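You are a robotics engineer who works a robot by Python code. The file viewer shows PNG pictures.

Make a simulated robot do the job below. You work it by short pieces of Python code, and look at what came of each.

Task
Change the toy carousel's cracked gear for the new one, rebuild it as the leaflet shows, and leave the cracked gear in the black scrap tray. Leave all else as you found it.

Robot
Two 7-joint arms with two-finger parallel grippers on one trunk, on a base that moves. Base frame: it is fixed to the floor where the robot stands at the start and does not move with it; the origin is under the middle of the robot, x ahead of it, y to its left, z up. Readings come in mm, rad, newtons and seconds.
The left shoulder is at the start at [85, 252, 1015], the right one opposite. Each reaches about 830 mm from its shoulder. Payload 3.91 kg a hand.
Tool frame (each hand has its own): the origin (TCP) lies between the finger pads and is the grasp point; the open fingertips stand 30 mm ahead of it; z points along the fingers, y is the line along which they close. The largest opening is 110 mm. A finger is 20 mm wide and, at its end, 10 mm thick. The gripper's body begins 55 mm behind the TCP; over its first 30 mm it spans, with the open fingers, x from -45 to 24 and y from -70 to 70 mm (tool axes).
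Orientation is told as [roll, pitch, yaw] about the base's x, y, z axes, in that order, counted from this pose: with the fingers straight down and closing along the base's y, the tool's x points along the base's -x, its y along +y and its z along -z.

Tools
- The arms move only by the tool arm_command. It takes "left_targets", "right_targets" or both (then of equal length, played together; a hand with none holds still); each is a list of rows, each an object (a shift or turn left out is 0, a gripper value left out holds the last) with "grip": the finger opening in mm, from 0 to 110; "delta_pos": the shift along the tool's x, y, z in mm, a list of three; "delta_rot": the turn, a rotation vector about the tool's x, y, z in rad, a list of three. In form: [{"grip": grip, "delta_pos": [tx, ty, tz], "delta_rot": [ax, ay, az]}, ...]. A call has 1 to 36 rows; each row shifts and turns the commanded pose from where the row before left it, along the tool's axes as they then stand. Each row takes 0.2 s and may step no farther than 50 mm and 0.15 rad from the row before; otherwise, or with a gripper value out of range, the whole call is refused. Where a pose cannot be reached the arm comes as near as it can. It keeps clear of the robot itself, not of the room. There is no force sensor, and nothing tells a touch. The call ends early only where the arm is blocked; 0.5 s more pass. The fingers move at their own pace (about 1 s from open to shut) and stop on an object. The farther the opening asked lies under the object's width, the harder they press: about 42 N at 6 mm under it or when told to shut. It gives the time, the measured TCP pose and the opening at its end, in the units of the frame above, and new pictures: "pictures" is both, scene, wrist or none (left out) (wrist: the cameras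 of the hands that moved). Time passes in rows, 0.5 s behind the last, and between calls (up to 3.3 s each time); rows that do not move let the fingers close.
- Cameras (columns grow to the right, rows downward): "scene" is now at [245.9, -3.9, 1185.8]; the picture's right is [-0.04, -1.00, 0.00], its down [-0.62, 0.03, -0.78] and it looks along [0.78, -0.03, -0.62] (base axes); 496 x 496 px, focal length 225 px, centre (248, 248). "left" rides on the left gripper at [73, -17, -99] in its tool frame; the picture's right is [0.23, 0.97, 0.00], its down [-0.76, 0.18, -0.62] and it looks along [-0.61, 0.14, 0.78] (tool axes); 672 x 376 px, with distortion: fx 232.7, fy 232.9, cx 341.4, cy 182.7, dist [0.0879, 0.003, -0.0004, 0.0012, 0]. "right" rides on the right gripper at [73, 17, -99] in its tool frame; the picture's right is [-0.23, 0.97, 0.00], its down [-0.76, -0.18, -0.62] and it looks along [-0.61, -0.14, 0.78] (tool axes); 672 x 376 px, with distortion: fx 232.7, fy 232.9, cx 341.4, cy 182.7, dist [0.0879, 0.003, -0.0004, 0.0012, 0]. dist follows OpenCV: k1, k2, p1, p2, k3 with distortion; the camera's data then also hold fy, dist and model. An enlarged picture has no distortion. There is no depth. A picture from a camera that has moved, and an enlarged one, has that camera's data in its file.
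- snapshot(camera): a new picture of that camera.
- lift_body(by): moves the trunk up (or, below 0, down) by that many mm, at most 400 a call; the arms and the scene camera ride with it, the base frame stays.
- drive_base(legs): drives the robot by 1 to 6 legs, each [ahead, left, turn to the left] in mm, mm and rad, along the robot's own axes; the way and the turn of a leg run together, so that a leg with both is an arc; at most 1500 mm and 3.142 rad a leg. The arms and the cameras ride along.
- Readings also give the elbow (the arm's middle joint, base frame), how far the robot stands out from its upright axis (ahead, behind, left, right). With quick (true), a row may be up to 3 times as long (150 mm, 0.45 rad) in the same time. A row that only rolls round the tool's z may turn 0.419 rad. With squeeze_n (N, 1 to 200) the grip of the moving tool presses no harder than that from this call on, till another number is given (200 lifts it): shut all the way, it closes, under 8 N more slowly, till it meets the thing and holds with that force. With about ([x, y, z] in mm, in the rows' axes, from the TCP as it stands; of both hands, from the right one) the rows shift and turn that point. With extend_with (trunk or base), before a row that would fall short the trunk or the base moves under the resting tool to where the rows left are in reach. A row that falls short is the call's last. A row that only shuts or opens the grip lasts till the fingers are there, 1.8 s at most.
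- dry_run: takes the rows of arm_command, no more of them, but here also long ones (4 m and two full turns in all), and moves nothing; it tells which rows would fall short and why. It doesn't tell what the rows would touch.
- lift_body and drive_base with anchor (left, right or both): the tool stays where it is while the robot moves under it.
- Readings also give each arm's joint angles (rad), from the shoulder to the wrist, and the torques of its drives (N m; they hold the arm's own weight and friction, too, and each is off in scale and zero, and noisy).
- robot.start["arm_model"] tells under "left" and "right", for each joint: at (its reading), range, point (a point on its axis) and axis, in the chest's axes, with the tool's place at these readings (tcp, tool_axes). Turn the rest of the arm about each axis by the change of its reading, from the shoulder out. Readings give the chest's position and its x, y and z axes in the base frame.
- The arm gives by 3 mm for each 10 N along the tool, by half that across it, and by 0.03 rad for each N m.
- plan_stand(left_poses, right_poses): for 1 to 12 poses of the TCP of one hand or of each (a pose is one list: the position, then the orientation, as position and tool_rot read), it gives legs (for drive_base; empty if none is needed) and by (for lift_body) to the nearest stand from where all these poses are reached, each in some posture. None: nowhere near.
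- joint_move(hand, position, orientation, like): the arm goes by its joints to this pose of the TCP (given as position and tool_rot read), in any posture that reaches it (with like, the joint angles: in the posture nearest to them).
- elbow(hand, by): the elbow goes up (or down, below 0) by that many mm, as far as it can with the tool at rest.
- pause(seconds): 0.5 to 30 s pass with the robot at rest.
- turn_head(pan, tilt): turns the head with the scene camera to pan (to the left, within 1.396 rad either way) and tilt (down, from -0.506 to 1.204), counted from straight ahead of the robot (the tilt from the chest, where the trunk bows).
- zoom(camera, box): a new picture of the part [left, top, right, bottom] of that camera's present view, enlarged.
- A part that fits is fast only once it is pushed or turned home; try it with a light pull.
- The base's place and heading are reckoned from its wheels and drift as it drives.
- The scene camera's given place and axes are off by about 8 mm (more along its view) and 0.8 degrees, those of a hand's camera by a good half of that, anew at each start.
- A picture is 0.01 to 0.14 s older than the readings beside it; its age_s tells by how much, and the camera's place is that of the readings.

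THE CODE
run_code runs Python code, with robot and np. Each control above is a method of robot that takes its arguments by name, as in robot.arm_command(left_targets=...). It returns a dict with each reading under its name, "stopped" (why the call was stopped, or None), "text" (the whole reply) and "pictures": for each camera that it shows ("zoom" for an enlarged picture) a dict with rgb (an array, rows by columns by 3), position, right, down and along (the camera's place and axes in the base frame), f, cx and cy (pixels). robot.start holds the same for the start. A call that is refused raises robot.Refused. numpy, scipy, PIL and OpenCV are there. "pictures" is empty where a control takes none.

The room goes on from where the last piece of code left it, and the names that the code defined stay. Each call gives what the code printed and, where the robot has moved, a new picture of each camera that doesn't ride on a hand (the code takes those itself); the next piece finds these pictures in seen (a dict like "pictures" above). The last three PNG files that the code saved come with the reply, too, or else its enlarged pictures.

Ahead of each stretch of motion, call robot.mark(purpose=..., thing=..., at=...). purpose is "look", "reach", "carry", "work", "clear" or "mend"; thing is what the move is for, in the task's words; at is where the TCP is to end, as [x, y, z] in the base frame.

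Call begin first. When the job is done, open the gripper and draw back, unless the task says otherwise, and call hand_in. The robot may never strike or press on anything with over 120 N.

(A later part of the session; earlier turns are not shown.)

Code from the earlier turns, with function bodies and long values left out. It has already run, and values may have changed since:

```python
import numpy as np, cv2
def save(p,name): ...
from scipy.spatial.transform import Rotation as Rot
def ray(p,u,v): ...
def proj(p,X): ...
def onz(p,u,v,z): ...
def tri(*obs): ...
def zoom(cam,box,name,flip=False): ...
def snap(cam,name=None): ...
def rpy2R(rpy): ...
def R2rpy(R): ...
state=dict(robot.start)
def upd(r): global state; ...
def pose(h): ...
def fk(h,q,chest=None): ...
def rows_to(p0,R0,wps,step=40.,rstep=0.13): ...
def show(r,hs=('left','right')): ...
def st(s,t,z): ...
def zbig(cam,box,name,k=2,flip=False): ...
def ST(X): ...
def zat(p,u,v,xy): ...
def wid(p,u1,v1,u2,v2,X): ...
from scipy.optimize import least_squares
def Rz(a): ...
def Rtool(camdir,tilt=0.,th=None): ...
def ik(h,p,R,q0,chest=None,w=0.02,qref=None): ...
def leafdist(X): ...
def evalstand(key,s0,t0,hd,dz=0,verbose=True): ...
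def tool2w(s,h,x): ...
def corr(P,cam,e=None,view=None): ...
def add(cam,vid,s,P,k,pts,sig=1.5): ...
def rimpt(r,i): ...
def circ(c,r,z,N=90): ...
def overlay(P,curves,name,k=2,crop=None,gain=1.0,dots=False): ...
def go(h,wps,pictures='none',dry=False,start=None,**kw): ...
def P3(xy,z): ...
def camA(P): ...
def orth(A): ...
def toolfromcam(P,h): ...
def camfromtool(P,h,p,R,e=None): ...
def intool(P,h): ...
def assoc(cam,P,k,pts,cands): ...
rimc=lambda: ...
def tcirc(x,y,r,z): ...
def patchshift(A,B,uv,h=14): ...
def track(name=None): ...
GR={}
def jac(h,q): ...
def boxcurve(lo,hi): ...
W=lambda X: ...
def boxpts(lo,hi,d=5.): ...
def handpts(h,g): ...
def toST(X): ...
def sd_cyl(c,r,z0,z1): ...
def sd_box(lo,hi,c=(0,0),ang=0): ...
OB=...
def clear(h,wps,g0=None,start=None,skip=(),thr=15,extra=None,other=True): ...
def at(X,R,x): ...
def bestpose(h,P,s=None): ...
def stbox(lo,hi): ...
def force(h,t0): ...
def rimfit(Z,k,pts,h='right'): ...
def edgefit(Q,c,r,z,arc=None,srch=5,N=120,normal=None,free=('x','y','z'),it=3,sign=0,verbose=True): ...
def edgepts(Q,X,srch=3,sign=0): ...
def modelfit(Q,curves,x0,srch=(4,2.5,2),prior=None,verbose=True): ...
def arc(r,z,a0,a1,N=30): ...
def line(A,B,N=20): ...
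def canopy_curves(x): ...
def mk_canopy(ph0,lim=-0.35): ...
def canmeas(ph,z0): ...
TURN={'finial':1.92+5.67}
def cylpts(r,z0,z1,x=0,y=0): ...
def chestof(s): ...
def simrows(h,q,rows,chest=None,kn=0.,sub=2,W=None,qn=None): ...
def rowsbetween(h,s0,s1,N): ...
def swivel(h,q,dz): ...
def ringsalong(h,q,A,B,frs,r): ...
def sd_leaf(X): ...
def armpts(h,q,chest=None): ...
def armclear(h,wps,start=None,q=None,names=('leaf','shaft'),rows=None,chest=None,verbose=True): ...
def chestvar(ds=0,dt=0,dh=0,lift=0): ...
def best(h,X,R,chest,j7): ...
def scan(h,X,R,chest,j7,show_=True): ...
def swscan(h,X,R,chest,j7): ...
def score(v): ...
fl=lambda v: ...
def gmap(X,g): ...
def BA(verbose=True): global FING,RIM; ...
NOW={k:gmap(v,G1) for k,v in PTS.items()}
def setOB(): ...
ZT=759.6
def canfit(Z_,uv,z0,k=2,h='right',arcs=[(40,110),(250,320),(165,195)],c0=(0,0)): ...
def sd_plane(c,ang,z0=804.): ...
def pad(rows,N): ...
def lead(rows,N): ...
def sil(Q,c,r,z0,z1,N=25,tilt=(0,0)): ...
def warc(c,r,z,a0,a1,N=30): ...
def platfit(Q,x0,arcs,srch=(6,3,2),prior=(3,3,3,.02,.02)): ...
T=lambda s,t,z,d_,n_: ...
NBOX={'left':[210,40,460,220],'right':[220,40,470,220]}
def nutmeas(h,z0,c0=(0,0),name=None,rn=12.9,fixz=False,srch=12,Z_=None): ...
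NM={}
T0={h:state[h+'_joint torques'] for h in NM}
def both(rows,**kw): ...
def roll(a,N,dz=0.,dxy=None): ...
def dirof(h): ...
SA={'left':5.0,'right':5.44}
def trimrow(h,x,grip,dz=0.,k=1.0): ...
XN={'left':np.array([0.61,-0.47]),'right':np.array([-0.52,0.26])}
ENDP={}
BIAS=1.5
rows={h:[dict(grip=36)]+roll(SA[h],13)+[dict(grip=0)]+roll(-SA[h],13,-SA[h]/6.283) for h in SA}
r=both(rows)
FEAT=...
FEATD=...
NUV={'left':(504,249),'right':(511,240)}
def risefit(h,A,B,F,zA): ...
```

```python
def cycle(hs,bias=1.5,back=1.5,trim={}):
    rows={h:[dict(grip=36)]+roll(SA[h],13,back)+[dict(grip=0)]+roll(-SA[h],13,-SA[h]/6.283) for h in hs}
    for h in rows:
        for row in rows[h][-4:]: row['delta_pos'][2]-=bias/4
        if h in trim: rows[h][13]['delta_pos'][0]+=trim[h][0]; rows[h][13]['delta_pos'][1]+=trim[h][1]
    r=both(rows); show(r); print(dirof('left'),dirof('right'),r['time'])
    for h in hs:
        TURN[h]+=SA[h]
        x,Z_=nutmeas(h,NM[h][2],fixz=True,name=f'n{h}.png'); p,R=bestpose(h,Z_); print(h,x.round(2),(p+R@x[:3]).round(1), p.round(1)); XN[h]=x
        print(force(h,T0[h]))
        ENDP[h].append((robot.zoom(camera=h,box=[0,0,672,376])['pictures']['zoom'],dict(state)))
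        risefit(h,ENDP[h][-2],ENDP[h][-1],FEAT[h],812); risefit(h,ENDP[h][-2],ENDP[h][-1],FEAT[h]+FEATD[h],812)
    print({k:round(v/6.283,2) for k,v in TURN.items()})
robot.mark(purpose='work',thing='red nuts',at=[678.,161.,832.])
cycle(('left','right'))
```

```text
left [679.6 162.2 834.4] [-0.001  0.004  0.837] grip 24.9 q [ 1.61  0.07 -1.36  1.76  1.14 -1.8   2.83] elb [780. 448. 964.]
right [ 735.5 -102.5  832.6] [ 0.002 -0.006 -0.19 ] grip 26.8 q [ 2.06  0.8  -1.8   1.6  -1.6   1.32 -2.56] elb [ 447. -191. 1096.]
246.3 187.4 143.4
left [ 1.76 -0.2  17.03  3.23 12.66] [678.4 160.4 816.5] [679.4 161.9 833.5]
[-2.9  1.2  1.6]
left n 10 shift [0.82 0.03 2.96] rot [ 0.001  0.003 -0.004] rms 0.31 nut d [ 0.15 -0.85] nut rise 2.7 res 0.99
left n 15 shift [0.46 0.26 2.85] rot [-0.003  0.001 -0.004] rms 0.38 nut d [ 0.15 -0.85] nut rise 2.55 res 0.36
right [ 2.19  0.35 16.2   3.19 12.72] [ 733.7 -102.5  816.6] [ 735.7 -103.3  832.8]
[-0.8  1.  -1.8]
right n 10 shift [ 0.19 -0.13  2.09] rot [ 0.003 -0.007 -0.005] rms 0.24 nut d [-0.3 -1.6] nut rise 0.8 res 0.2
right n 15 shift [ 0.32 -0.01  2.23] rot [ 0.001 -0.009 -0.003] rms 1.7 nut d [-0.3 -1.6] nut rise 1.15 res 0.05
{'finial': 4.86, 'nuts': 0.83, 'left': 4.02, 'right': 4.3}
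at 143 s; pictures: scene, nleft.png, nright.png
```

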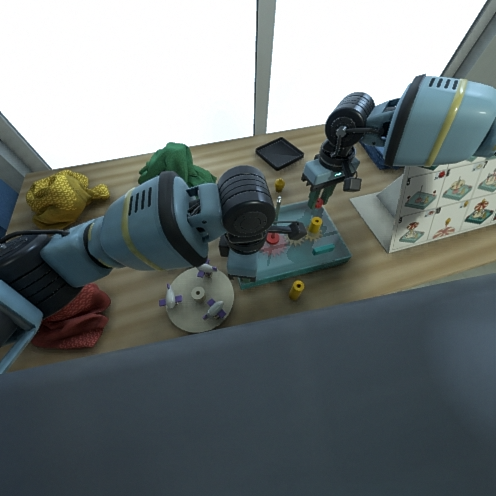

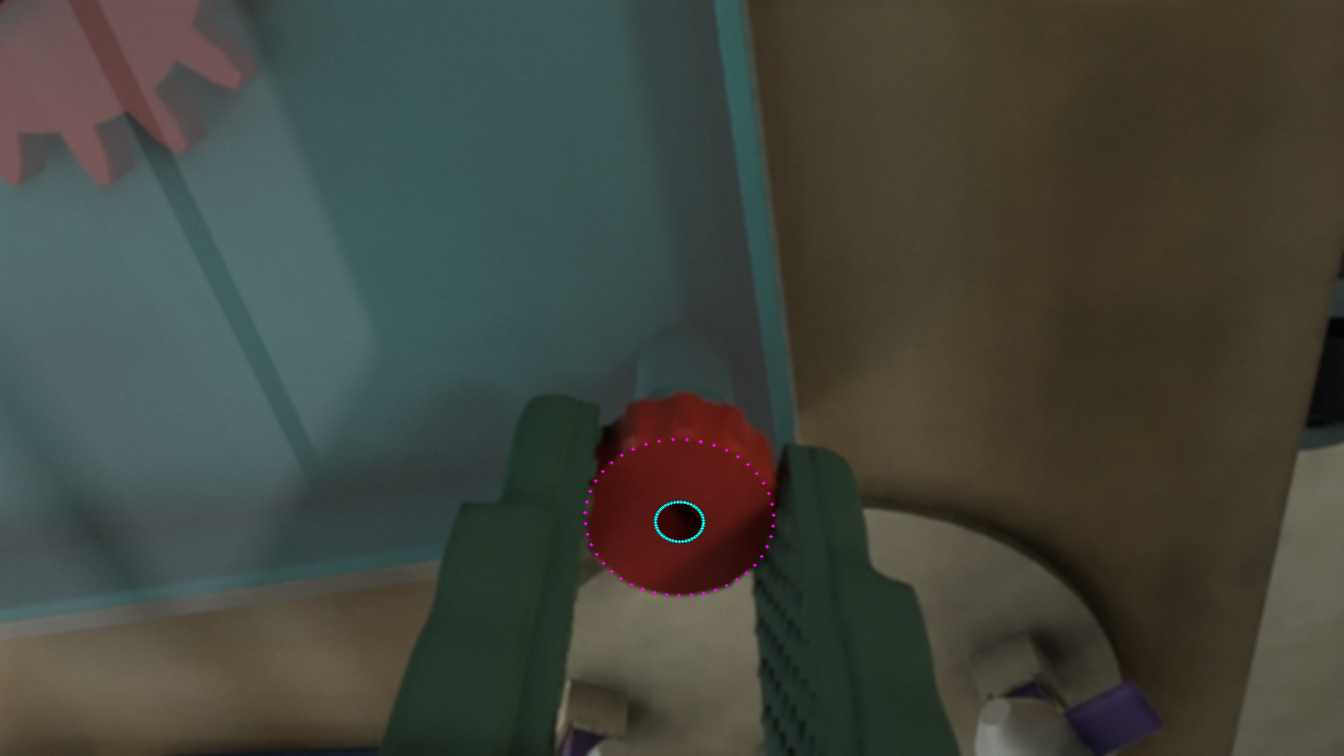

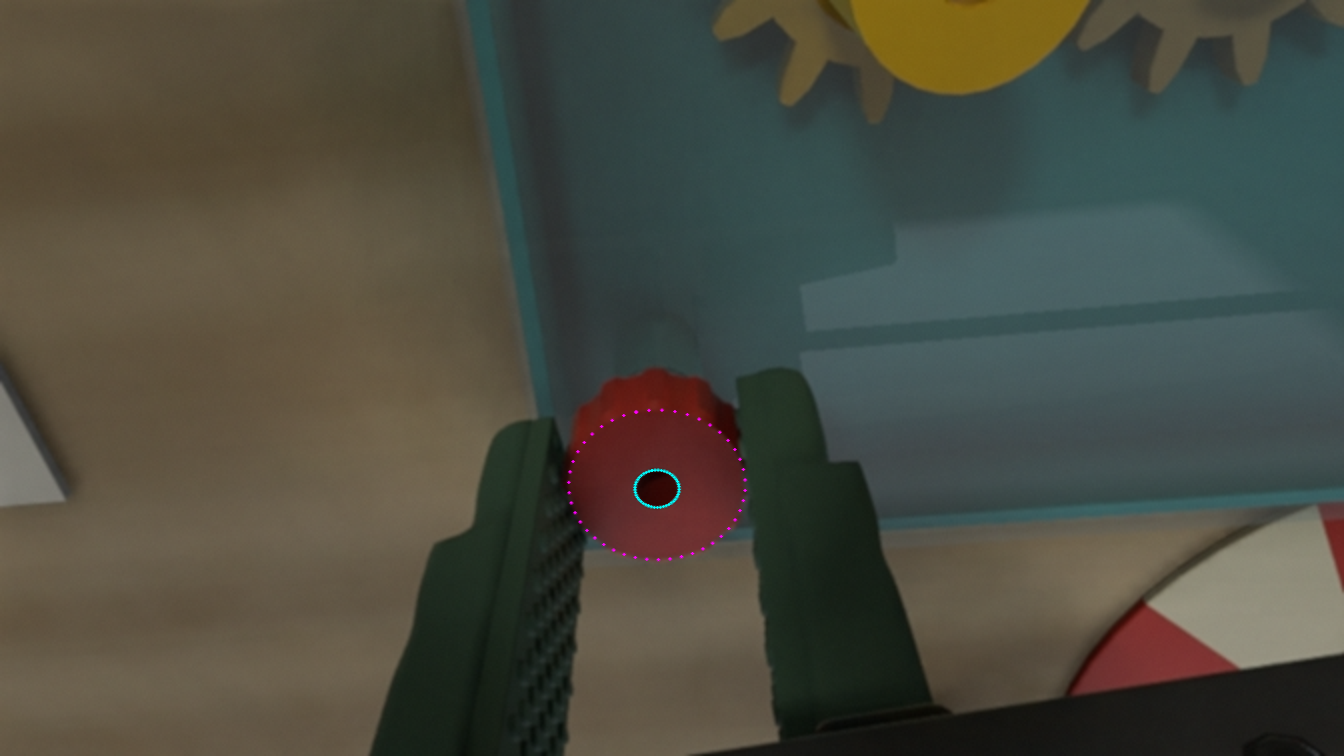

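```python
def endmeas(hs):
    for h in hs:
        x,Z_=nutmeas(h,NM[h][2],fixz=True,name=f'n{h}.png'); p,R=bestpose(h,Z_); print(h,x.round(2),(p+R@x[:3]).round(1), p.round(1)); XN[h]=x
        print(force(h,T0[h]))
        ENDP[h].append((robot.zoom(camera=h,box=[0,0,672,376])['pictures']['zoom'],dict(state)))
        risefit(h,ENDP[h][-2],ENDP[h][-1],FEAT[h],812); risefit(h,ENDP[h][-2],ENDP[h][-1],FEAT[h]+FEATD[h],812)
robot.mark(purpose='work',thing='red nuts',at=[678.,161.,837.])
r=both({h:[dict(delta_pos=[0,0,-1.5]),dict(delta_pos=[0,0,-1.5])] for h in('left','right')}); show(r)
endmeas(('left','right'))
```

```text
left [678.5 161.8 837.7] [0.002 0.004 0.833] grip 24.9 q [ 1.62  0.07 -1.36  1.76  1.14 -1.81  2.83] elb [781. 448. 969.]
right [ 736.4 -103.3  836.2] [ 0.002 -0.006 -0.19 ] grip 26.8 q [ 2.06  0.8  -1.79  1.61 -1.59  1.33 -2.56] elb [ 446. -192. 1097.]
left [ 1.76 -0.2  17.03  3.22 12.66] [677.  159.5 819.8] [678.2 161.  836.8]
[-2.6 -0.5  0.7]
left n 10 shift [-0.82 -0.29  3.79] rot [ 0.001  0.001 -0.002] rms 0.3 nut d [-0.01 -0.02] nut rise 2.8 res 0.98
left n 15 shift [-0.77 -0.13  3.72] rot [-0.     0.    -0.004] rms 0.29 nut d [-0.01 -0.02] nut rise 2.95 res 1.0
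right [ 2.19  0.35 16.2   3.19 12.71] [ 733.3 -102.8  820.3] [ 735.3 -103.6  836.5]
[ 0.9  0.4 -0.2]
right n 10 shift [-0.09  0.03  2.68] rot [0.003 0.001 0.002] rms 0.19 nut d [-0.01  0.07] nut rise 2.55 res 0.06
right n 15 shift [-0.13 -0.01  3.16] rot [0.001 0.003 0.002] rms 0.85 nut d [-0.01  0.07] nut rise 2.95 res 0.11
at 144 s; pictures: scene, nleft.png, nright.png
```

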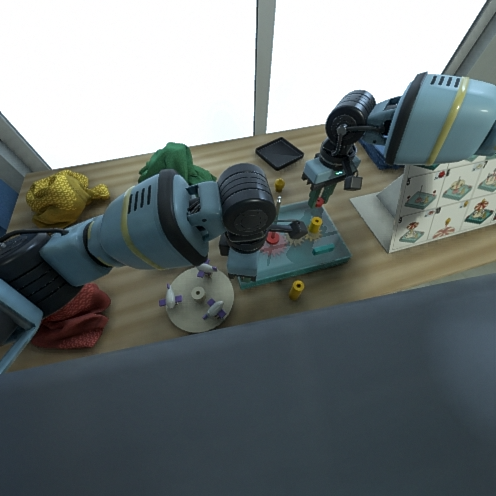

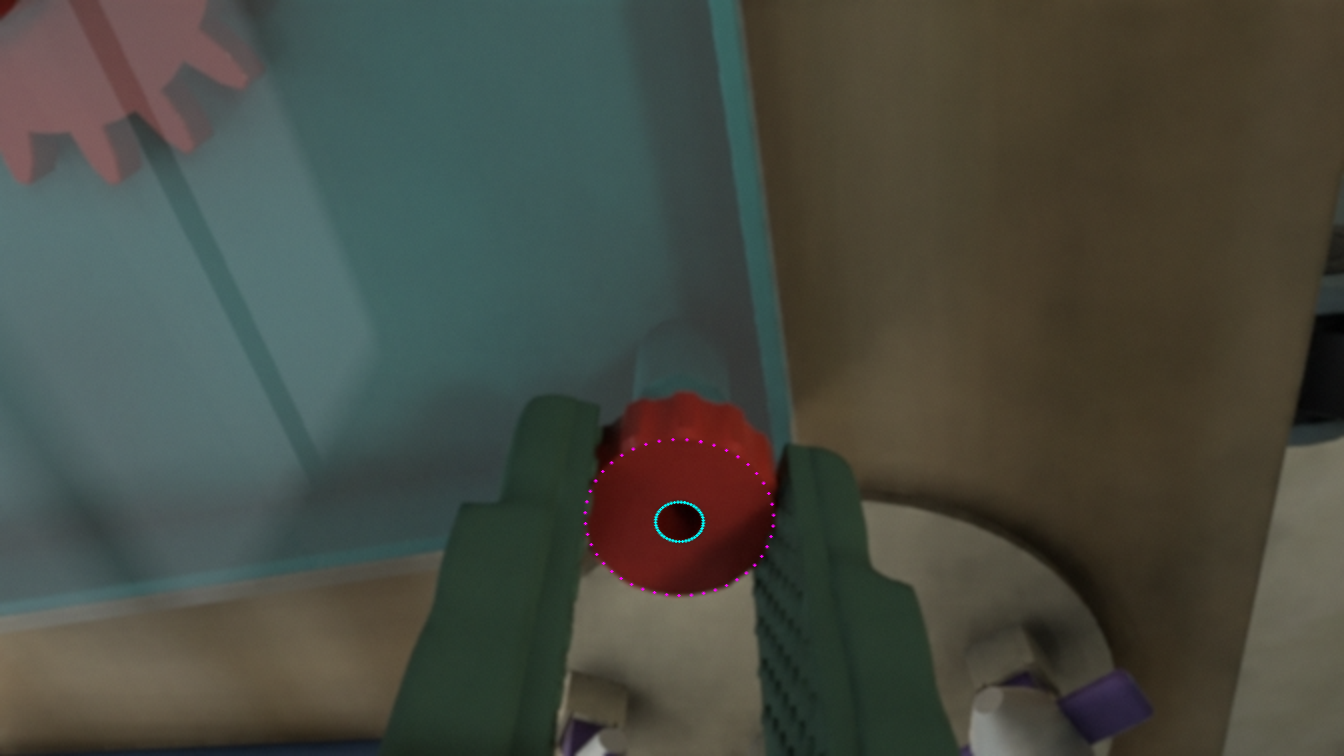

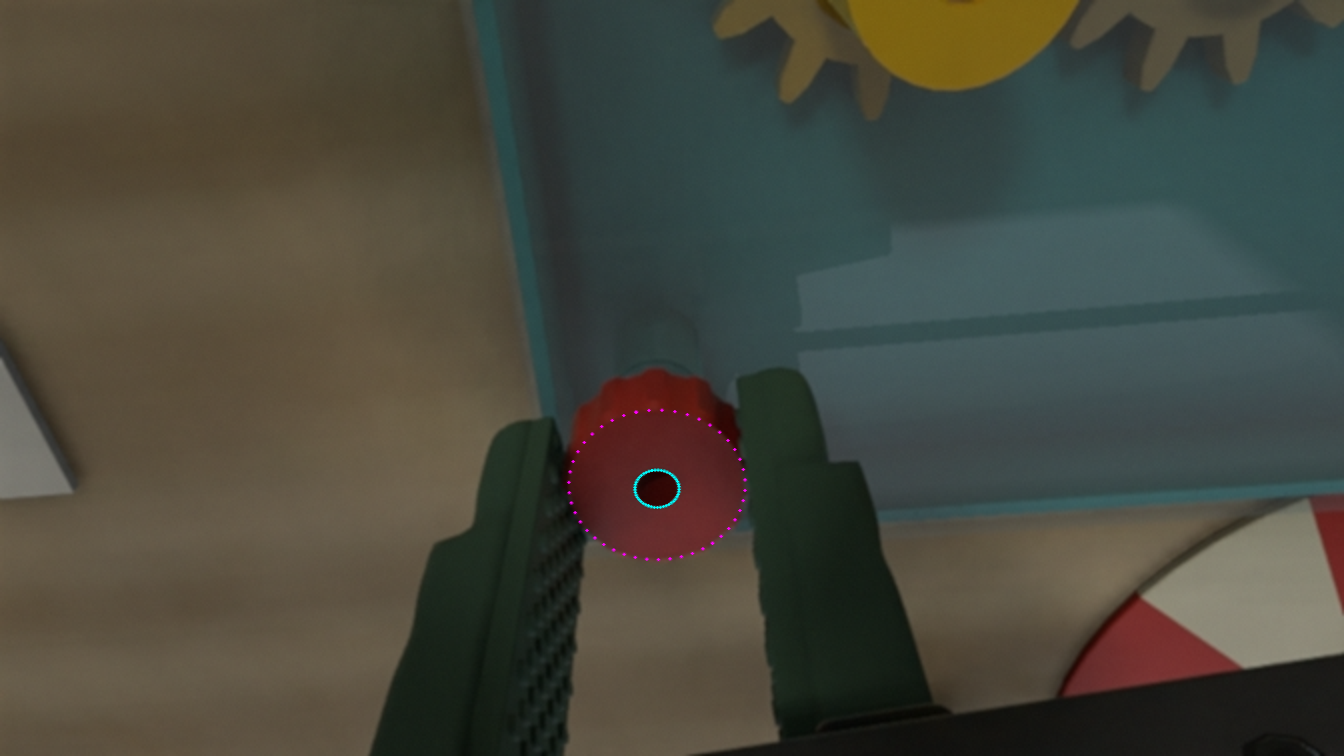

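```python
print({k:(ST(v) if np.ndim(v)==1 else '') for k,v in NOW.items()})
for s_ in range(470,520,5): print(s_,OB['table'](np.array([[s_,365,755.]])),end=' ')
```

```text
{'knob': array([666. , 168.8, 824.3]), 'ngear': array([742.1, 502.3, 781. ]), 'nutL': array([592.6, 364.7, 809.1]), 'nutR': array([730.4, 131.8, 809.2]), 'tip': array([667.4, 277.3, 966.7]), 'wBL': array([764. , 379.1, 788.9]), 'wFL': array([576.2, 383.4, 788.6]), 'wFR': array([570.5, 115.2, 788.4]), 'stud': array([668.3, 277.1, 933.1])}
470 [-5.] 475 [-5.] 480 [-5.] 485 [-5.] 490 [-5.] 495 [-5.] 500 [-5.] 505 [-5.] 510 [-5.] 515 [-5.]
at 144 s; pictures: none, as the robot has not moved
```

```python
NZ={'left':19.6,'right':19.7}; NH=17.1
NP={'left':(522,362,165),'right':(815,132,70)}
WN={}
for h in('left','right'):
    p,R=pose(h); s_,t_,d_=NP[h]; a=ST(p); zt=ZT+NZ[h]+NH; d0=dirof(h)
    GR['nut'+h]=dict(off=(p.copy(),R.copy()),dir=d0)
    f_=lambda k,z:st(a[0]+(s_-a[0])*k,a[1]+(t_-a[1])*k,z)
    WN[h]=[dict(p=p+[0,0,8],n=1),dict(p=p+[0,0,17],n=1),dict(p=f_(0.25,a[2]+19),R=Rtool(d0+(d_-d0)*0.2),n=1),dict(p=f_(0.6,a[2]+14),R=Rtool(d0+(d_-d0)*0.4),n=1),dict(p=f_(0.9,a[2]),R=Rtool(d0+(d_-d0)*0.6),n=1),dict(p=f_(1,zt+22),R=Rtool(d0+(d_-d0)*0.8),n=1),dict(p=f_(1,zt+8),R=Rtool(d_),n=1)]
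    ld=cylpts(13,NZ[h],NZ[h]+NH)
    clear(h,WN[h]+[dict(p=f_(1,zt),n=1),dict(grip=40,n=2)],extra=ld,skip=('nutL','nutR'),thr=20)
    armclear(h,WN[h],names=('leaf','shaft','red'))
    rows,_,_=rows_to(p,R,WN[h]); print([ (np.round(r_['delta_pos']).tolist(),np.round(r_['delta_rot'],2).tolist()) for r_ in rows])
    print(robot.dry_run(**{h+'_targets':rows})['text'])
```

```text
10 rows; close: {('load', 'table'): (-0.4, 7), ('finger', 'table'): (6.3, 7), ('load', 'base'): (12.4, 0), ('finger', 'base'): (19.1, 0)}
arm clear {'leaf': (326, 0), 'shaft': (107, 0), 'red': (85, 0), 'right': (174, 0)} min joint margins [1.28 0.44 0.97 0.6  1.65 0.17 0.16] end q [ 1.69  0.04 -1.6   1.89  1.19 -1.65  1.67] elb [606. 659. 981.]
[([0.0, 0.0, -8.0], [0.0, 0.0, 0.0]), ([0.0, 0.0, -9.0], [0.0, 0.0, 0.0]), ([8.0, 16.0, -2.0], [0.0, -0.0, 0.28]), ([17.0, 18.0, 5.0], [0.0, -0.0, 0.28]), ([19.0, 11.0, 14.0], [-0.0, -0.0, 0.28]), ([7.0, 2.0, 19.0], [-0.0, -0.0, 0.28]), ([0.0, 0.0, 14.0], [-0.0, -0.0, 0.28])]
every row is in reach
10 rows; close: {('load', 'table'): (-0.4, 7), ('finger', 'table'): (6.4, 7), ('load', 'base'): (10.8, 0), ('finger', 'base'): (13.7, 9)}
arm clear {'leaf': (16, 5), 'shaft': (133, 6), 'red': (510, 6), 'left': (175, 0)} min joint margins [0.88 0.95 0.78 0.9  1.28 0.63 0.44] end q [ 1.99  0.55 -1.79  1.11 -1.52  1.3  -0.76] elb [ 537.   26. 1075.]
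[([-0.0, 0.0, -8.0], [0.0, 0.0, 0.0]), ([-0.0, 0.0, -9.0], [0.0, 0.0, 0.0]), ([-21.0, -3.0, -2.0], [0.0, 0.01, 0.41]), ([-28.0, 8.0, 5.0], [-0.0, -0.0, 0.41]), ([-19.0, 16.0, 14.0], [-0.0, 0.0, 0.41]), ([-4.0, 7.0, 18.0], [0.0, 0.0, 0.41]), ([-0.0, -0.0, 14.0], [0.0, 0.0, 0.41])]
every row is in reach
at 144 s; pictures: scene
```

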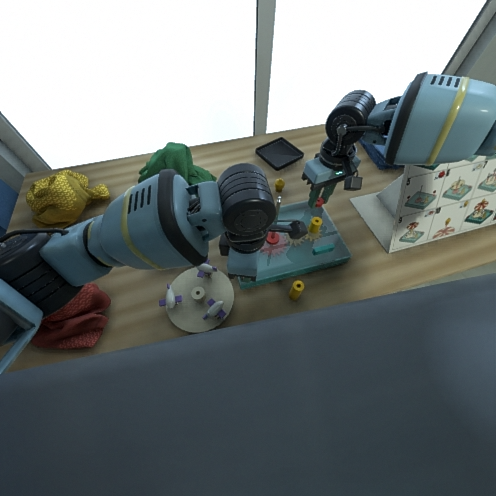

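```python
def rolled(R,a): return R@Rot.from_rotvec([0,0,a]).as_matrix()
def nutpath(h,NPh,hover=8):
    p,R=pose(h); s_,t_,d_=NPh; a=ST(p); zt=ZT+NZ[h]+NH; d0=dirof(h); R=Rtool(d0); A=np.radians(d0-d_)
    f_=lambda k,z:st(a[0]+(s_-a[0])*k,a[1]+(t_-a[1])*k,z)
    W=[dict(p=p+[0,0,8],R=R,n=1),dict(p=p+[0,0,17],R=R,n=1)]
    for k,(fr,z) in enumerate(((0.15,a[2]+19),(0.45,a[2]+18),(0.75,a[2]+10),(0.95,a[2]-6),(1,zt+18),(1,zt+hover))):
        W.append(dict(p=f_(fr,z),R=rolled(R,A*(k+1)/6),n=1))
    return (p,R),W
for NPh in((812,150,50),(806,155,45),(815,145,55),(808,230,80),(806,235,90)):
    h='right'; s0_,W=nutpath(h,NPh); print(NPh)
    clear(h,W+[dict(p=W[-1]['p']-[0,0,8],n=1),dict(grip=38,n=2)],start=s0_,extra=cylpts(13,NZ[h],NZ[h]+NH),skip=('nutL','nutR','table'),thr=25)
    armclear(h,W,start=s0_,names=('leaf','shaft'))
```

```text
(812, 150, 50)
11 rows; close: {('load', 'base'): (10.9, 0), ('finger', 'base'): (14.5, 9), ('finger', 'finial'): (17.9, 5)}
arm clear {'leaf': (25, 0), 'shaft': (120, 7), 'left': (174, 6)} min joint margins [0.88 0.94 0.78 0.89 1.28 0.64 0.44] end q [ 1.99  0.54 -1.79  1.15 -1.53  1.29 -0.36] elb [ 539.   30. 1076.]
(806, 155, 45)
11 rows; close: {('finger', 'base'): (9.9, 10), ('load', 'base'): (10.9, 0), ('finger', 'finial'): (18.3, 5)}
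arm clear {'leaf': (25, 0), 'shaft': (116, 7), 'left': (169, 7)} min joint margins [0.88 0.95 0.78 0.89 1.28 0.64 0.44] end q [ 1.99  0.55 -1.79  1.19 -1.54  1.29 -0.24] elb [ 537.   26. 1077.]
(815, 145, 55)
11 rows; close: {('load', 'base'): (10.9, 0), ('finger', 'base'): (16.4, 9), ('finger', 'finial'): (19.8, 5)}
arm clear {'leaf': (23, 3), 'shaft': (124, 7), 'left': (175, 0)} min joint margins [0.88 0.94 0.78 0.89 1.28 0.64 0.44] end q [ 1.99  0.54 -1.79  1.12 -1.53  1.3  -0.46] elb [ 539.   30. 1075.]
(808, 230, 80)
11 rows; close: {('load', 'canopyP'): (-5.9, 8), ('finger', 'canopyP'): (-5.6, 8), ('finger', 'base'): (7.8, 10), ('load', 'base'): (10.9, 0), ('finger', 'finial'): (11.9, 9)}
arm clear {'leaf': (25, 0), 'shaft': (71, 7), 'left': (119, 6)} min joint margins [0.88 0.82 0.78 0.89 1.28 0.64 0.44] end q [ 1.99  0.42 -1.78  1.18 -1.56  1.31 -0.71] elb [ 558.   66. 1074.]
(806, 235, 90)
11 rows; close: {('load', 'canopyP'): (-5.9, 8), ('finger', 'canopyP'): (-5.6, 8), ('finger', 'base'): (7.0, 9), ('load', 'base'): (10.9, 0), ('finger', 'finial'): (22.2, 10)}
arm clear {'leaf': (25, 0), 'shaft': (67, 7), 'left': (115, 6)} min joint margins [0.88 0.81 0.78 0.89 1.28 0.64 0.44] end q [ 1.99  0.41 -1.78  1.2  -1.56  1.31 -0.87] elb [ 558.   67. 1074.]
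at 144 s; pictures: none, as the robot has not moved
```

```python
NP={'left':(522,362,165),'right':(812,150,50)}
rows={}; END={}
for h in NP:
    s0_,W=nutpath(h,NP[h]); rows[h],pe,Re=rows_to(*s0_,W); END[h]=(pe,Re)
    for r_ in rows[h]: r_['delta_rot'][0]=r_['delta_rot'][1]=0.
print(robot.dry_run(left_targets=rows['left'],right_targets=rows['right'])['text'])
robot.mark(purpose='carry',thing='red nuts',at=fl(END['left'][0]-[0,0,8]))
r=both(rows); show(r)
for h in NP:
    x,Z_=nutmeas(h,NZ[h],fixz=True,name=f'n{h}.png'); p,R=bestpose(h,Z_); print(h,x.round(2),ST(p),(p-END[h][0]).round(1))
track()
```

```text
every row is in reach
Traceback (most recent call last):
  File "code102", line 8, in <module>
    r=both(rows); show(r)
  File "code87", line 4, in both
    r=upd(robot.arm_command(**{h+'_targets':pad(v,N) for h,v in rows.items()},**kw))
          ~~~~~~~~~~~~~~~~~^^^^^^^^^^^^^^^^^^^^^^^^^^^^^^^^^^^^^^^^^^^^^^^^^^^^^^^^
Refused: row 3 steps farther than a row can; nothing moved
at 144 s; pictures: scene
```

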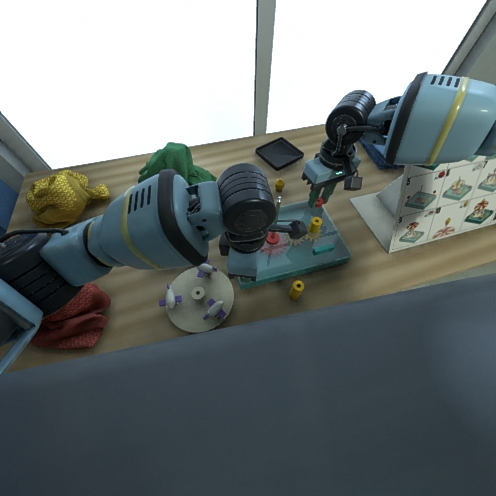

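```python
NP={'left':(522,362,197),'right':(803,150,175)}
rows={}; END={}
for h in NP:
    s0_,W=nutpath(h,NP[h]); rows[h],pe,Re=rows_to(*s0_,W); END[h]=(pe,Re)
    clear(h,W+[dict(p=W[-1]['p']-[0,0,8],n=1),dict(grip=38,n=2)],start=s0_,extra=cylpts(13,NZ[h],NZ[h]+NH),skip=('nutL','nutR','table'),thr=25)
    armclear(h,W,start=s0_,names=('leaf','shaft'))
print(robot.dry_run(left_targets=rows['left'],right_targets=rows['right'])['text'])
```

```text
11 rows; close: {('load', 'base'): (12.5, 0), ('finger', 'base'): (19.2, 0)}
arm clear {'leaf': (327, 0), 'shaft': (107, 0), 'right': (174, 0)} min joint margins [1.31 0.43 1.02 0.6  1.67 0.17 0.16] end q [ 1.63  0.04 -1.55  1.89  1.14 -1.71  2.2 ] elb [598. 660. 964.]
11 rows; close: {('load', 'base'): (10.9, 0), ('finger', 'base'): (17.7, 0), ('finger', 'finial'): (18.5, 10)}
arm clear {'leaf': (25, 0), 'shaft': (119, 7), 'left': (172, 7)} min joint margins [0.88 0.97 0.78 0.89 1.28 0.64 0.44] end q [ 1.99  0.57 -1.78  1.2  -1.55  1.3  -2.51] elb [ 533.   21. 1075.]
every row is in reach
at 144 s; pictures: scene
```

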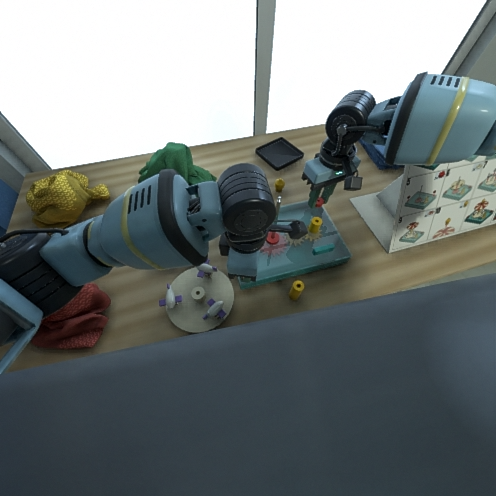

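```python
robot.mark(purpose='carry',thing='red nuts',at=fl(END['left'][0]-[0,0,8]))
r=both(rows); show(r)
for h in NP:
    x,Z_=nutmeas(h,NZ[h],fixz=True,name=f'n{h}.png'); p,R=bestpose(h,Z_); print(h,x.round(2),ST(p),(p-END[h][0]).round(1))
track()
```

```text
left [608.2 178.3 805.1] [ 0.002  0.007 -0.023] grip 24.9 q [ 1.68  0.04 -1.59  1.89  1.19 -1.66  2.22] elb [779. 433. 982.]
right [ 807.5 -110.2  802.7] [ 0.003  0.001 -0.407] grip 26.8 q [ 1.98  0.57 -1.78  1.2  -1.55  1.3  -2.52] elb [ 512. -147. 1074.]
left [ 0.08  0.15 19.6   3.25 13.21] [521.3 359.9 804.8] [-1.3 -1.8  0.5]
right [ 0.02 -0.17 19.7   3.28 13.12] [801.6 148.9 802.5] [-1.6 -0.6 -1.9]
wFR [ 0.69 -1.64] 0.99 | wBL [0.32 0.79] 0.92 | foot [ 1.19 -2.25] 0.99 |
at 147 s; pictures: scene, nleft.png, nright.png, trk.png
```

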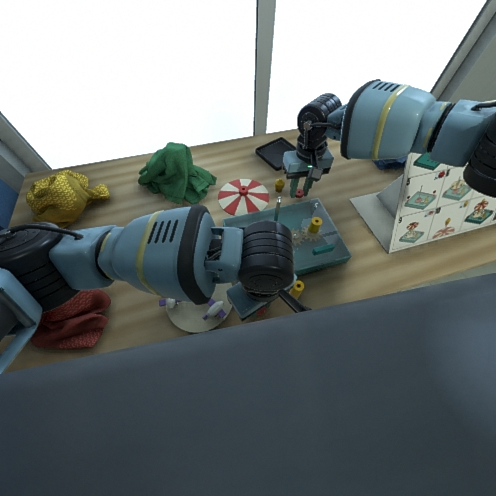

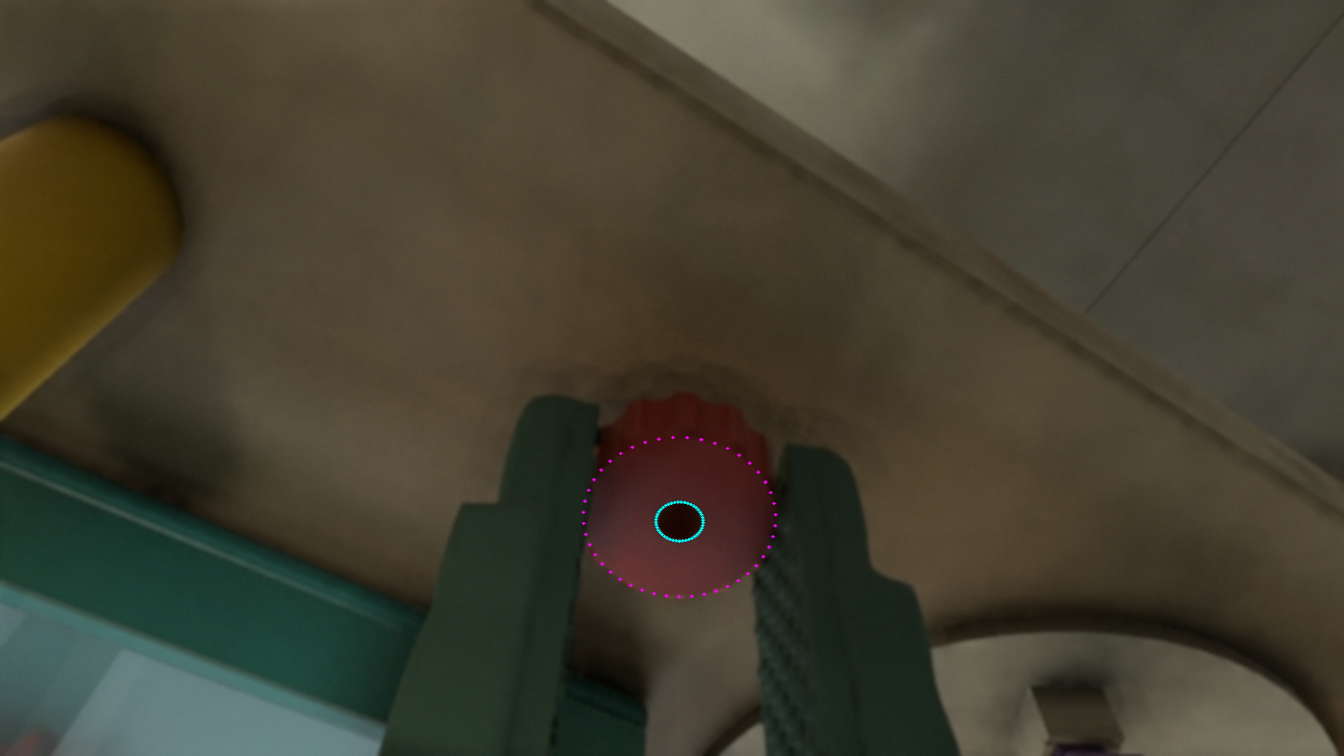

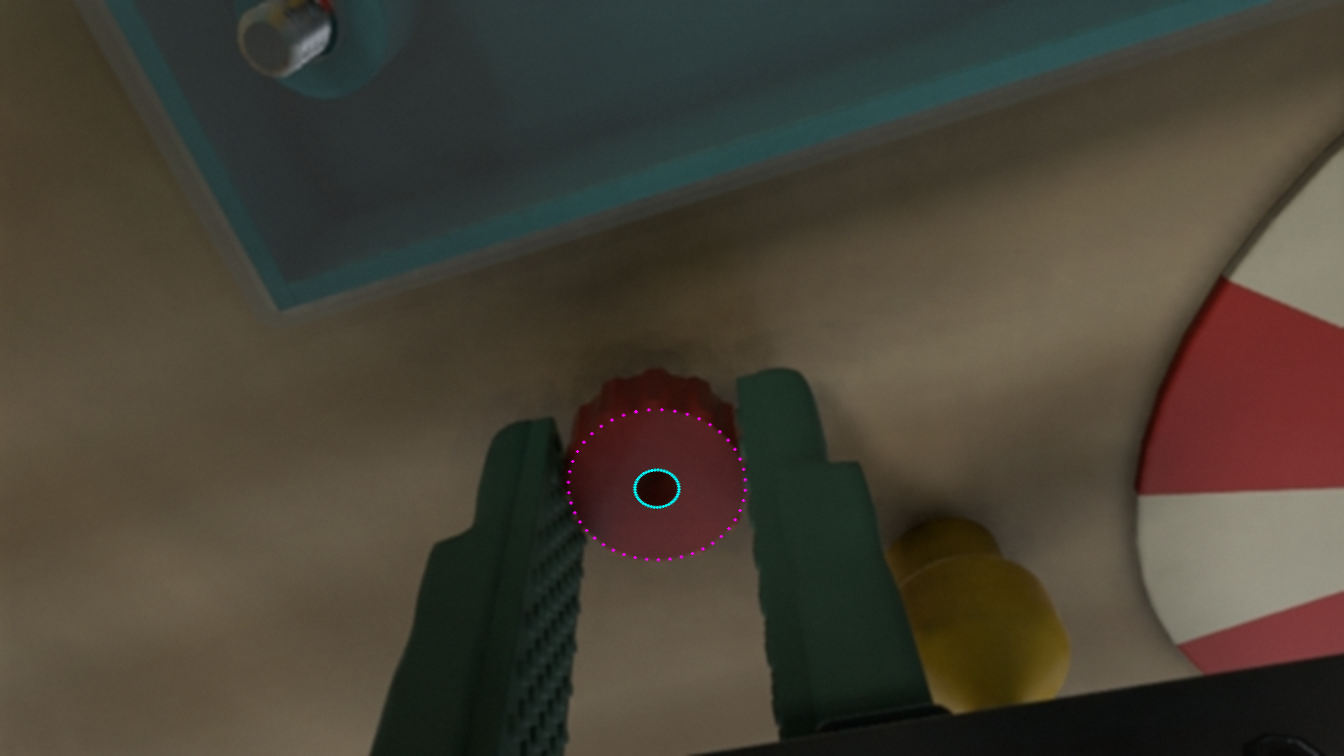

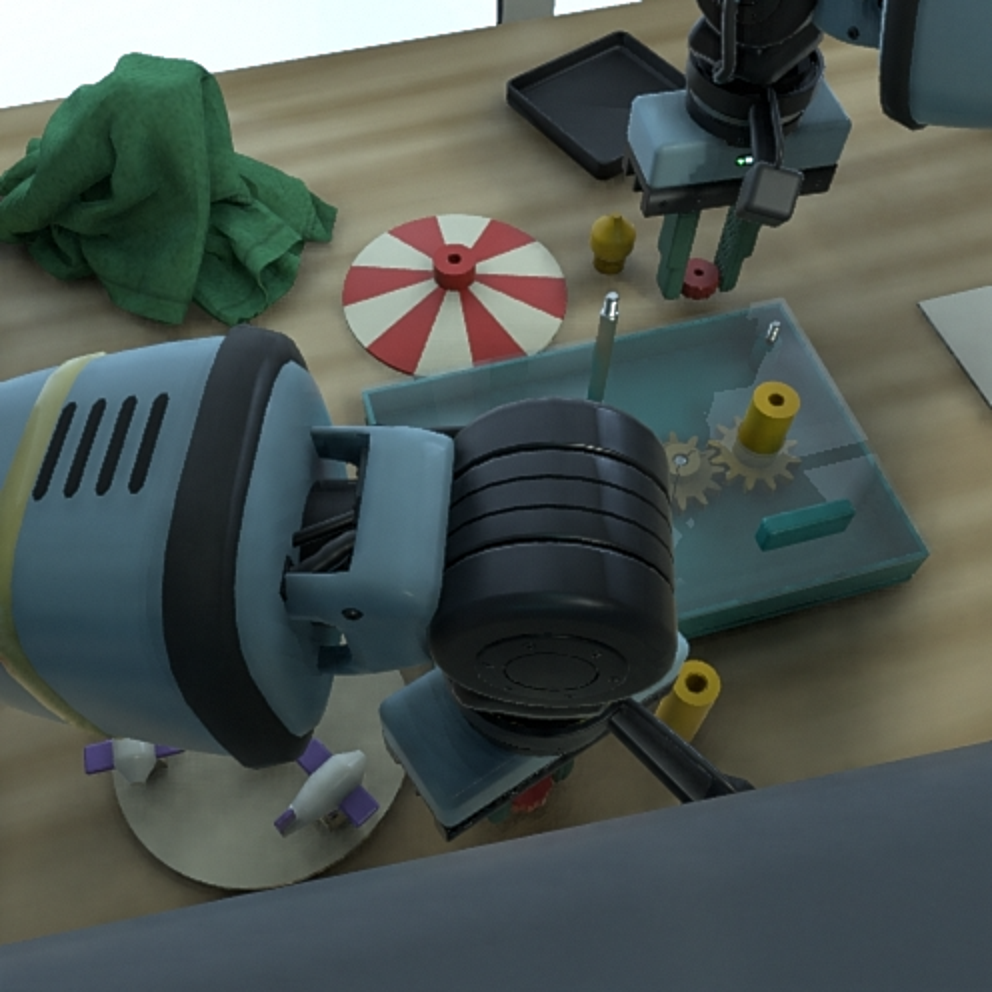

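```python
Zs=snap('scene'); Q=corr(Zs,'scene'); p,R=pose('right'); uv=proj(Q,p+R@[0,0,25]); print(uv)
A=zbig('scene',[int(uv[0]-22),int(uv[1]-22),int(uv[0]+22),int(uv[1]+22)],'a.png',k=2)
QA=corr(A,'scene'); c=p+R@[0,0,0]
overlay(QA,[circ(c,13,p[2]-19.7),circ(c,13,p[2]-31.7),circ(c,7,p[2]-36.8)],'a2.png',dots=True)
Bz=zbig('right',[220,0,340,80],'b.png',k=2)
```

```text
[298.372 193.843]
at 147 s; pictures: a.png, a2.png, b.png
```

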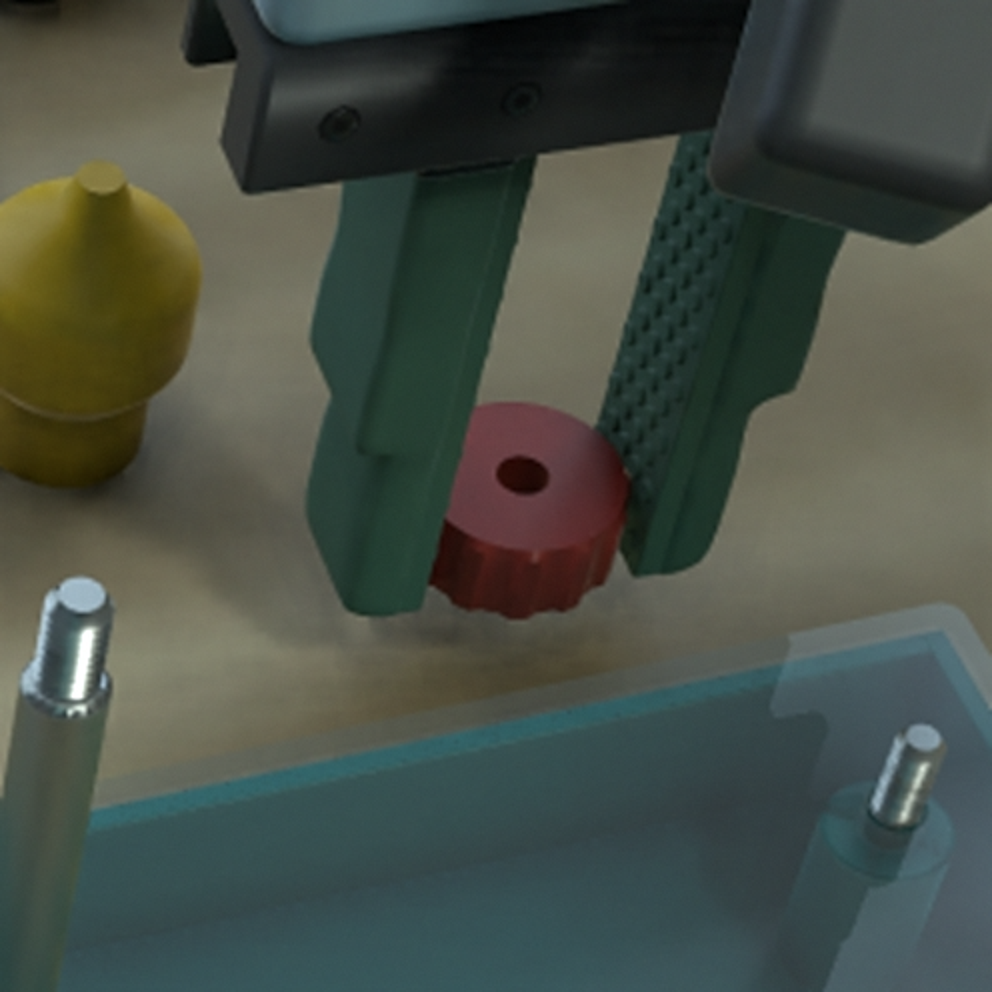

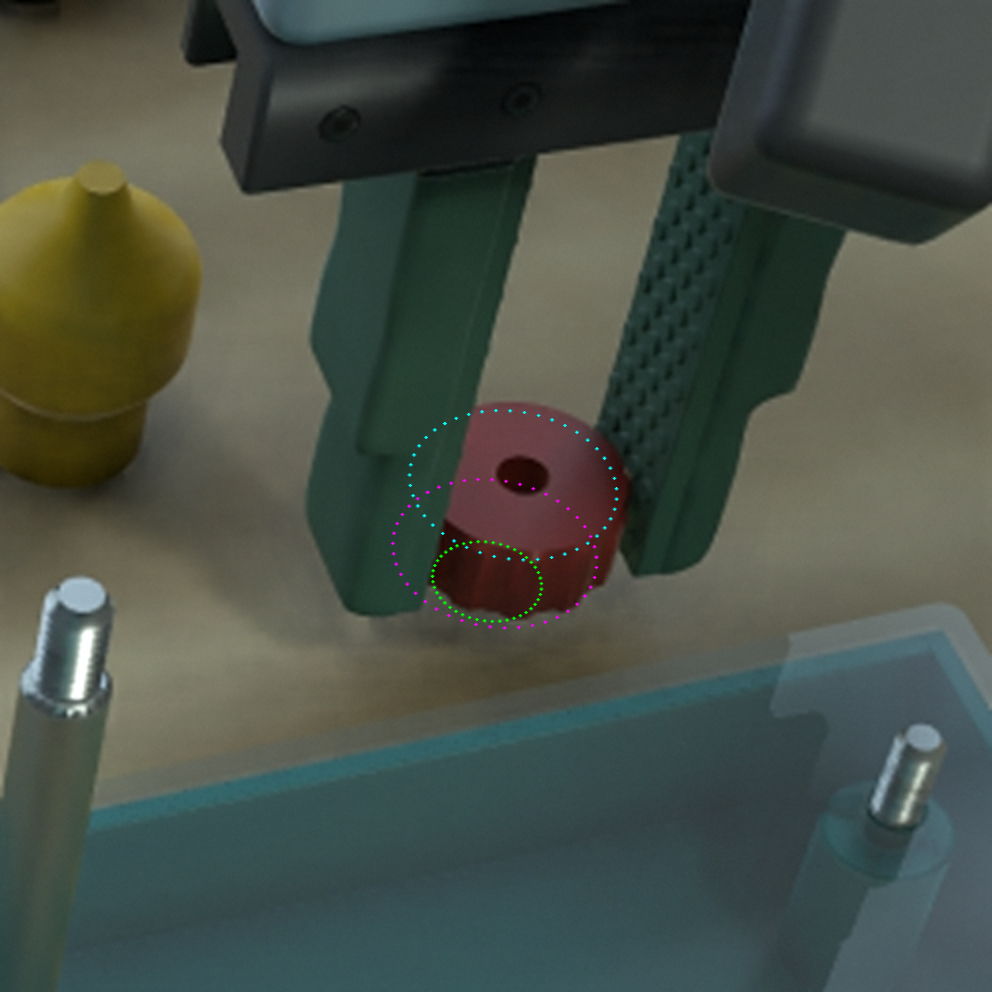

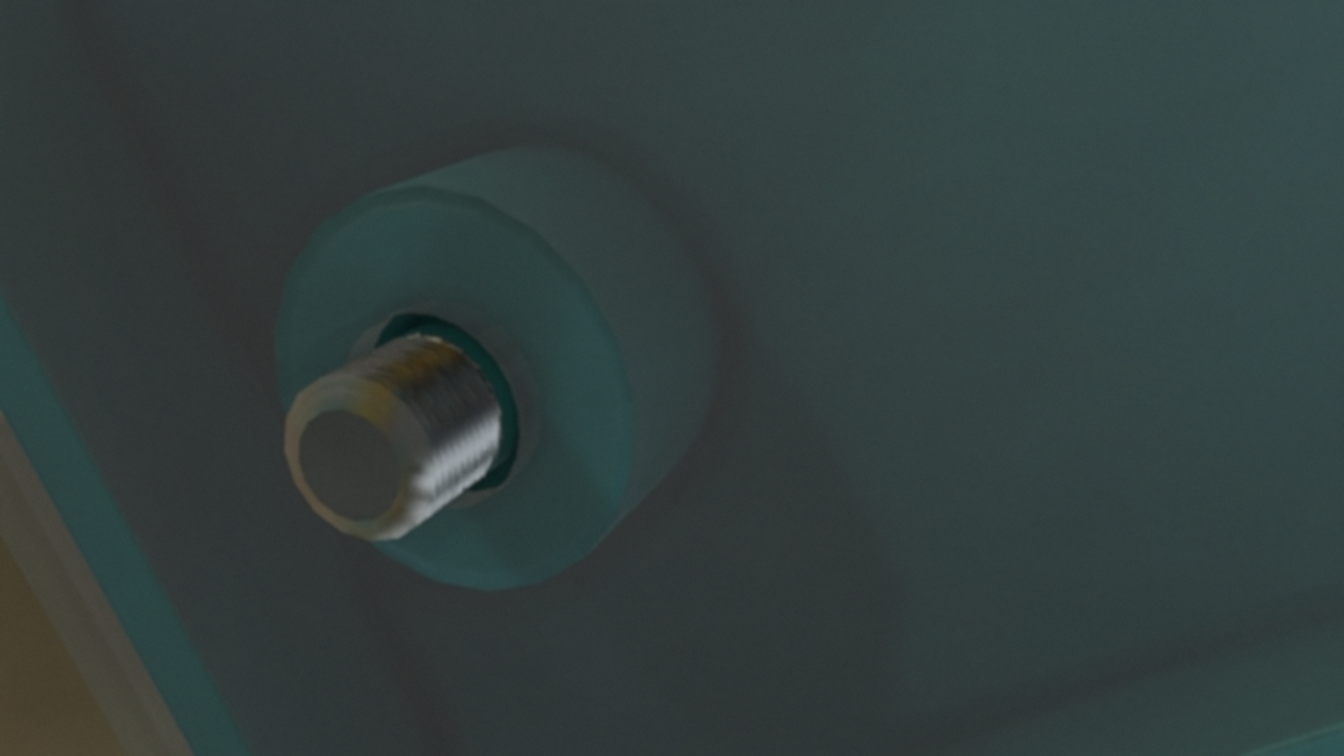

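```python
p,R=bestpose('right',Bz); QB=camfromtool(Bz,'right',p,R); print(ST(QB['position']))
c=onz(QB,455/2,388/2,788.6); print(ST(c))
def fitcirc(Q,pts,c0,r0,z0,free='xyr'):
    pts=np.array(pts,float)
    def f(v):
        d=dict(x=c0[0],y=c0[1],r=r0,z=z0); d.update(dict(zip(free,v)))
        return [np.hypot(*(onz(Q,u,v_,d['z'])[:2]-[d['x'],d['y']]))-d['r'] for u,v_ in pts]
    d0=dict(x=c0[0],y=c0[1],r=r0,z=z0); s=least_squares(f,[d0[k] for k in free]); d0.update(dict(zip(free,s.x))); return np.array([d0[k] for k in 'xyzr']),np.sqrt(np.mean(s.fun**2)).round(3)
post=np.array([(276,335),(290,270),(335,212),(415,185),(480,198),(545,243),(600,310),(630,390),(632,460),(610,530),(555,578),(490,590),(425,575)])/2
x,e=fitcirc(QB,post,c,7.5,788.6); print('post',x.round(2),ST(x[:3]),e); c=x[:3]
tip=np.array([(300,455),(310,420),(338,409),(370,422),(395,455),(398,490),(380,517),(350,517),(315,495)])/2
print('tip',fitcirc(QB,tip,c,2,803,'zr'))
hb=np.array([(378,340),(395,318),(420,313),(465,330),(500,370),(518,420),(515,460),(495,487)])/2
print('hole bottom',fitcirc(QB,hb,c,4,789,'zr'))
ht=np.array([(350,358),(372,325),(395,314),(495,487),(465,505),(430,322),(480,360),(500,420)])[[0,1,4]]/2
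print('hole top',fitcirc(QB,ht,c,3.9,792,'z'))
overlay(QB,[circ(c,3.9,788.6),circ(c,3.9,792),circ(c,3,802.5),circ(c,7.5,765)],'b2.png',dots=True)
```

```text
[725.1 173.3 909. ]
[730.7 133.5 788.6]
post [ 736.03 -102.92  788.6     7.9 ] [731.1 133.4 788.6] 0.067
tip (array([ 736.03 , -102.924,  804.323,    1.937]), np.float64(0.037))
hole bottom (array([ 736.03 , -102.924,  791.625,    3.522]), np.float64(0.108))
hole top (array([ 736.03 , -102.924,  791.338,    3.9  ]), np.float64(0.069))
at 147 s; pictures: b2.png
```

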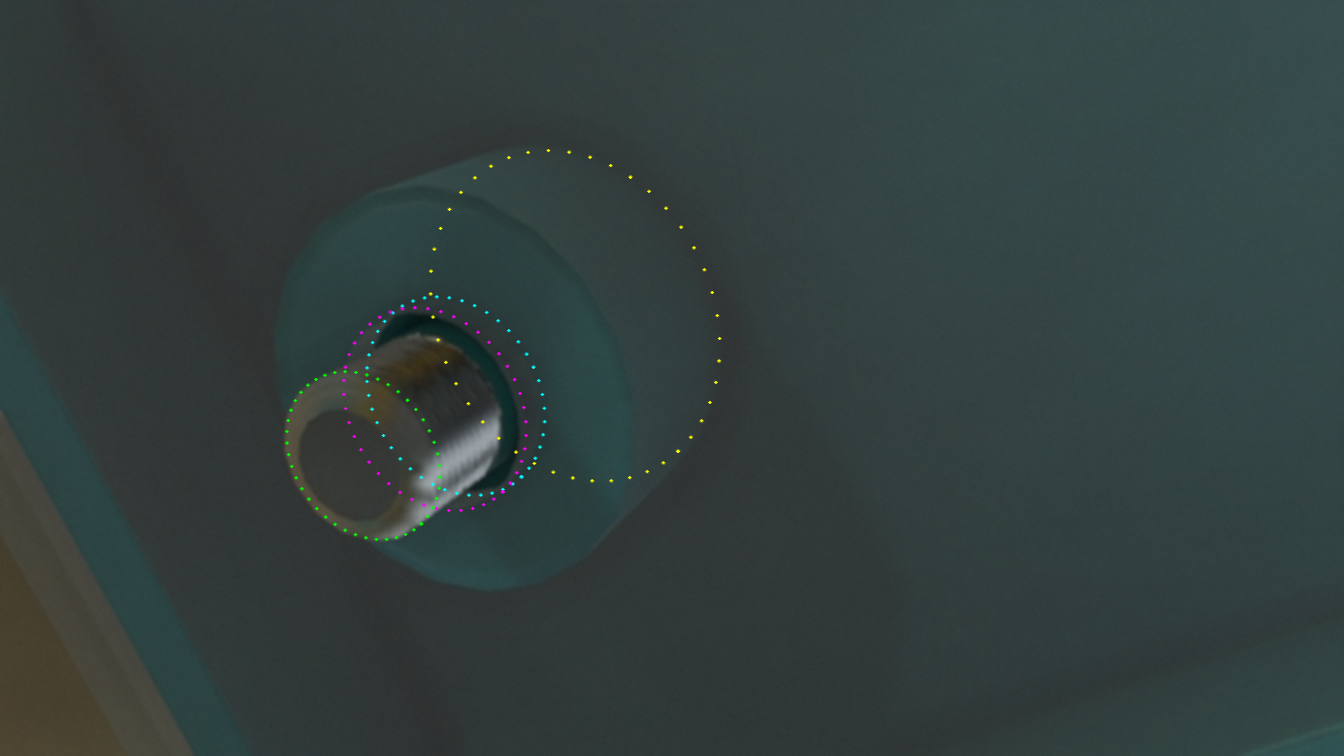

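```python
NH=17.5
GR['studR']=c.copy()
rows={}
for h,z in(('left',804.8),('right',802.5)):
    d=z-(ZT+NZ[h]+NH)+0.3
    rows[h]=[dict(delta_pos=[0,0,d*0.65]),dict(delta_pos=[0,0,d*0.35]),dict(delta_pos=[0,0,0])]
robot.mark(purpose='carry',thing='red nuts',at=fl(P3(pose('left')[0],796.5)))
r=both(rows); show(r)
for h in NP:
    x,Z_=nutmeas(h,NZ[h],fixz=True); p,R=bestpose(h,Z_); print(h,x.round(2),ST(p),force(h,T0[h])); GR['nut'+h]['park']=(p,R)
robot.mark(purpose='clear',thing='red nuts',at=fl(pose('left')[0]))
r=both({h:[dict(grip=38)] for h in NP}); show(r)
for h in NP:
    x,Z_=nutmeas(h,NZ[h],fixz=True,name=f'n{h}.png'); p,R=bestpose(h,Z_); print(h,x.round(2),ST(p),ST(p+R@x[:3]),force(h,T0[h])); GR['nut'+h]['pos']=p+R@x[:3]
```

```text
left [609.  178.6 795.4] [ 0.002  0.007 -0.023] grip 24.9 q [ 1.66  0.04 -1.6   1.88  1.17 -1.65  2.22] elb [777. 438. 971.]
right [ 807.3 -109.6  798.5] [ 0.003  0.003 -0.407] grip 26.8 q [ 1.97  0.56 -1.78  1.19 -1.55  1.3  -2.52] elb [ 512. -148. 1073.]
left [ 0.07  0.15 19.6   3.25 13.18] [521.7 360.9 794.5] [-2.8  0.8 -1.4]
right [ 0.02 -0.17 19.7   3.28 13.1 ] [801.2 149.9 798.1] [ 2.1 -1.2  1.7]
left [609.  178.7 795.4] [ 0.002  0.007 -0.023] grip 37.7 q [ 1.66  0.04 -1.6   1.88  1.17 -1.65  2.22] elb [777. 438. 971.]
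right [ 807.3 -109.6  798.5] [ 0.003  0.003 -0.407] grip 37.7 q [ 1.97  0.56 -1.78  1.19 -1.55  1.3  -2.52] elb [ 512. -148. 1073.]
left [ 2.34  0.51 19.6   3.22 13.04] [521.7 361.  794.5] [519.2 360.8 774.9] [-2.6  0.2 -1. ]
right [ 2.45  0.44 19.7   3.18 12.72] [801.2 149.9 798.1] [798.7 150.7 778.4] [ 0.9 -1.2  2.3]
at 148 s; pictures: scene, nleft.png, nright.png
```

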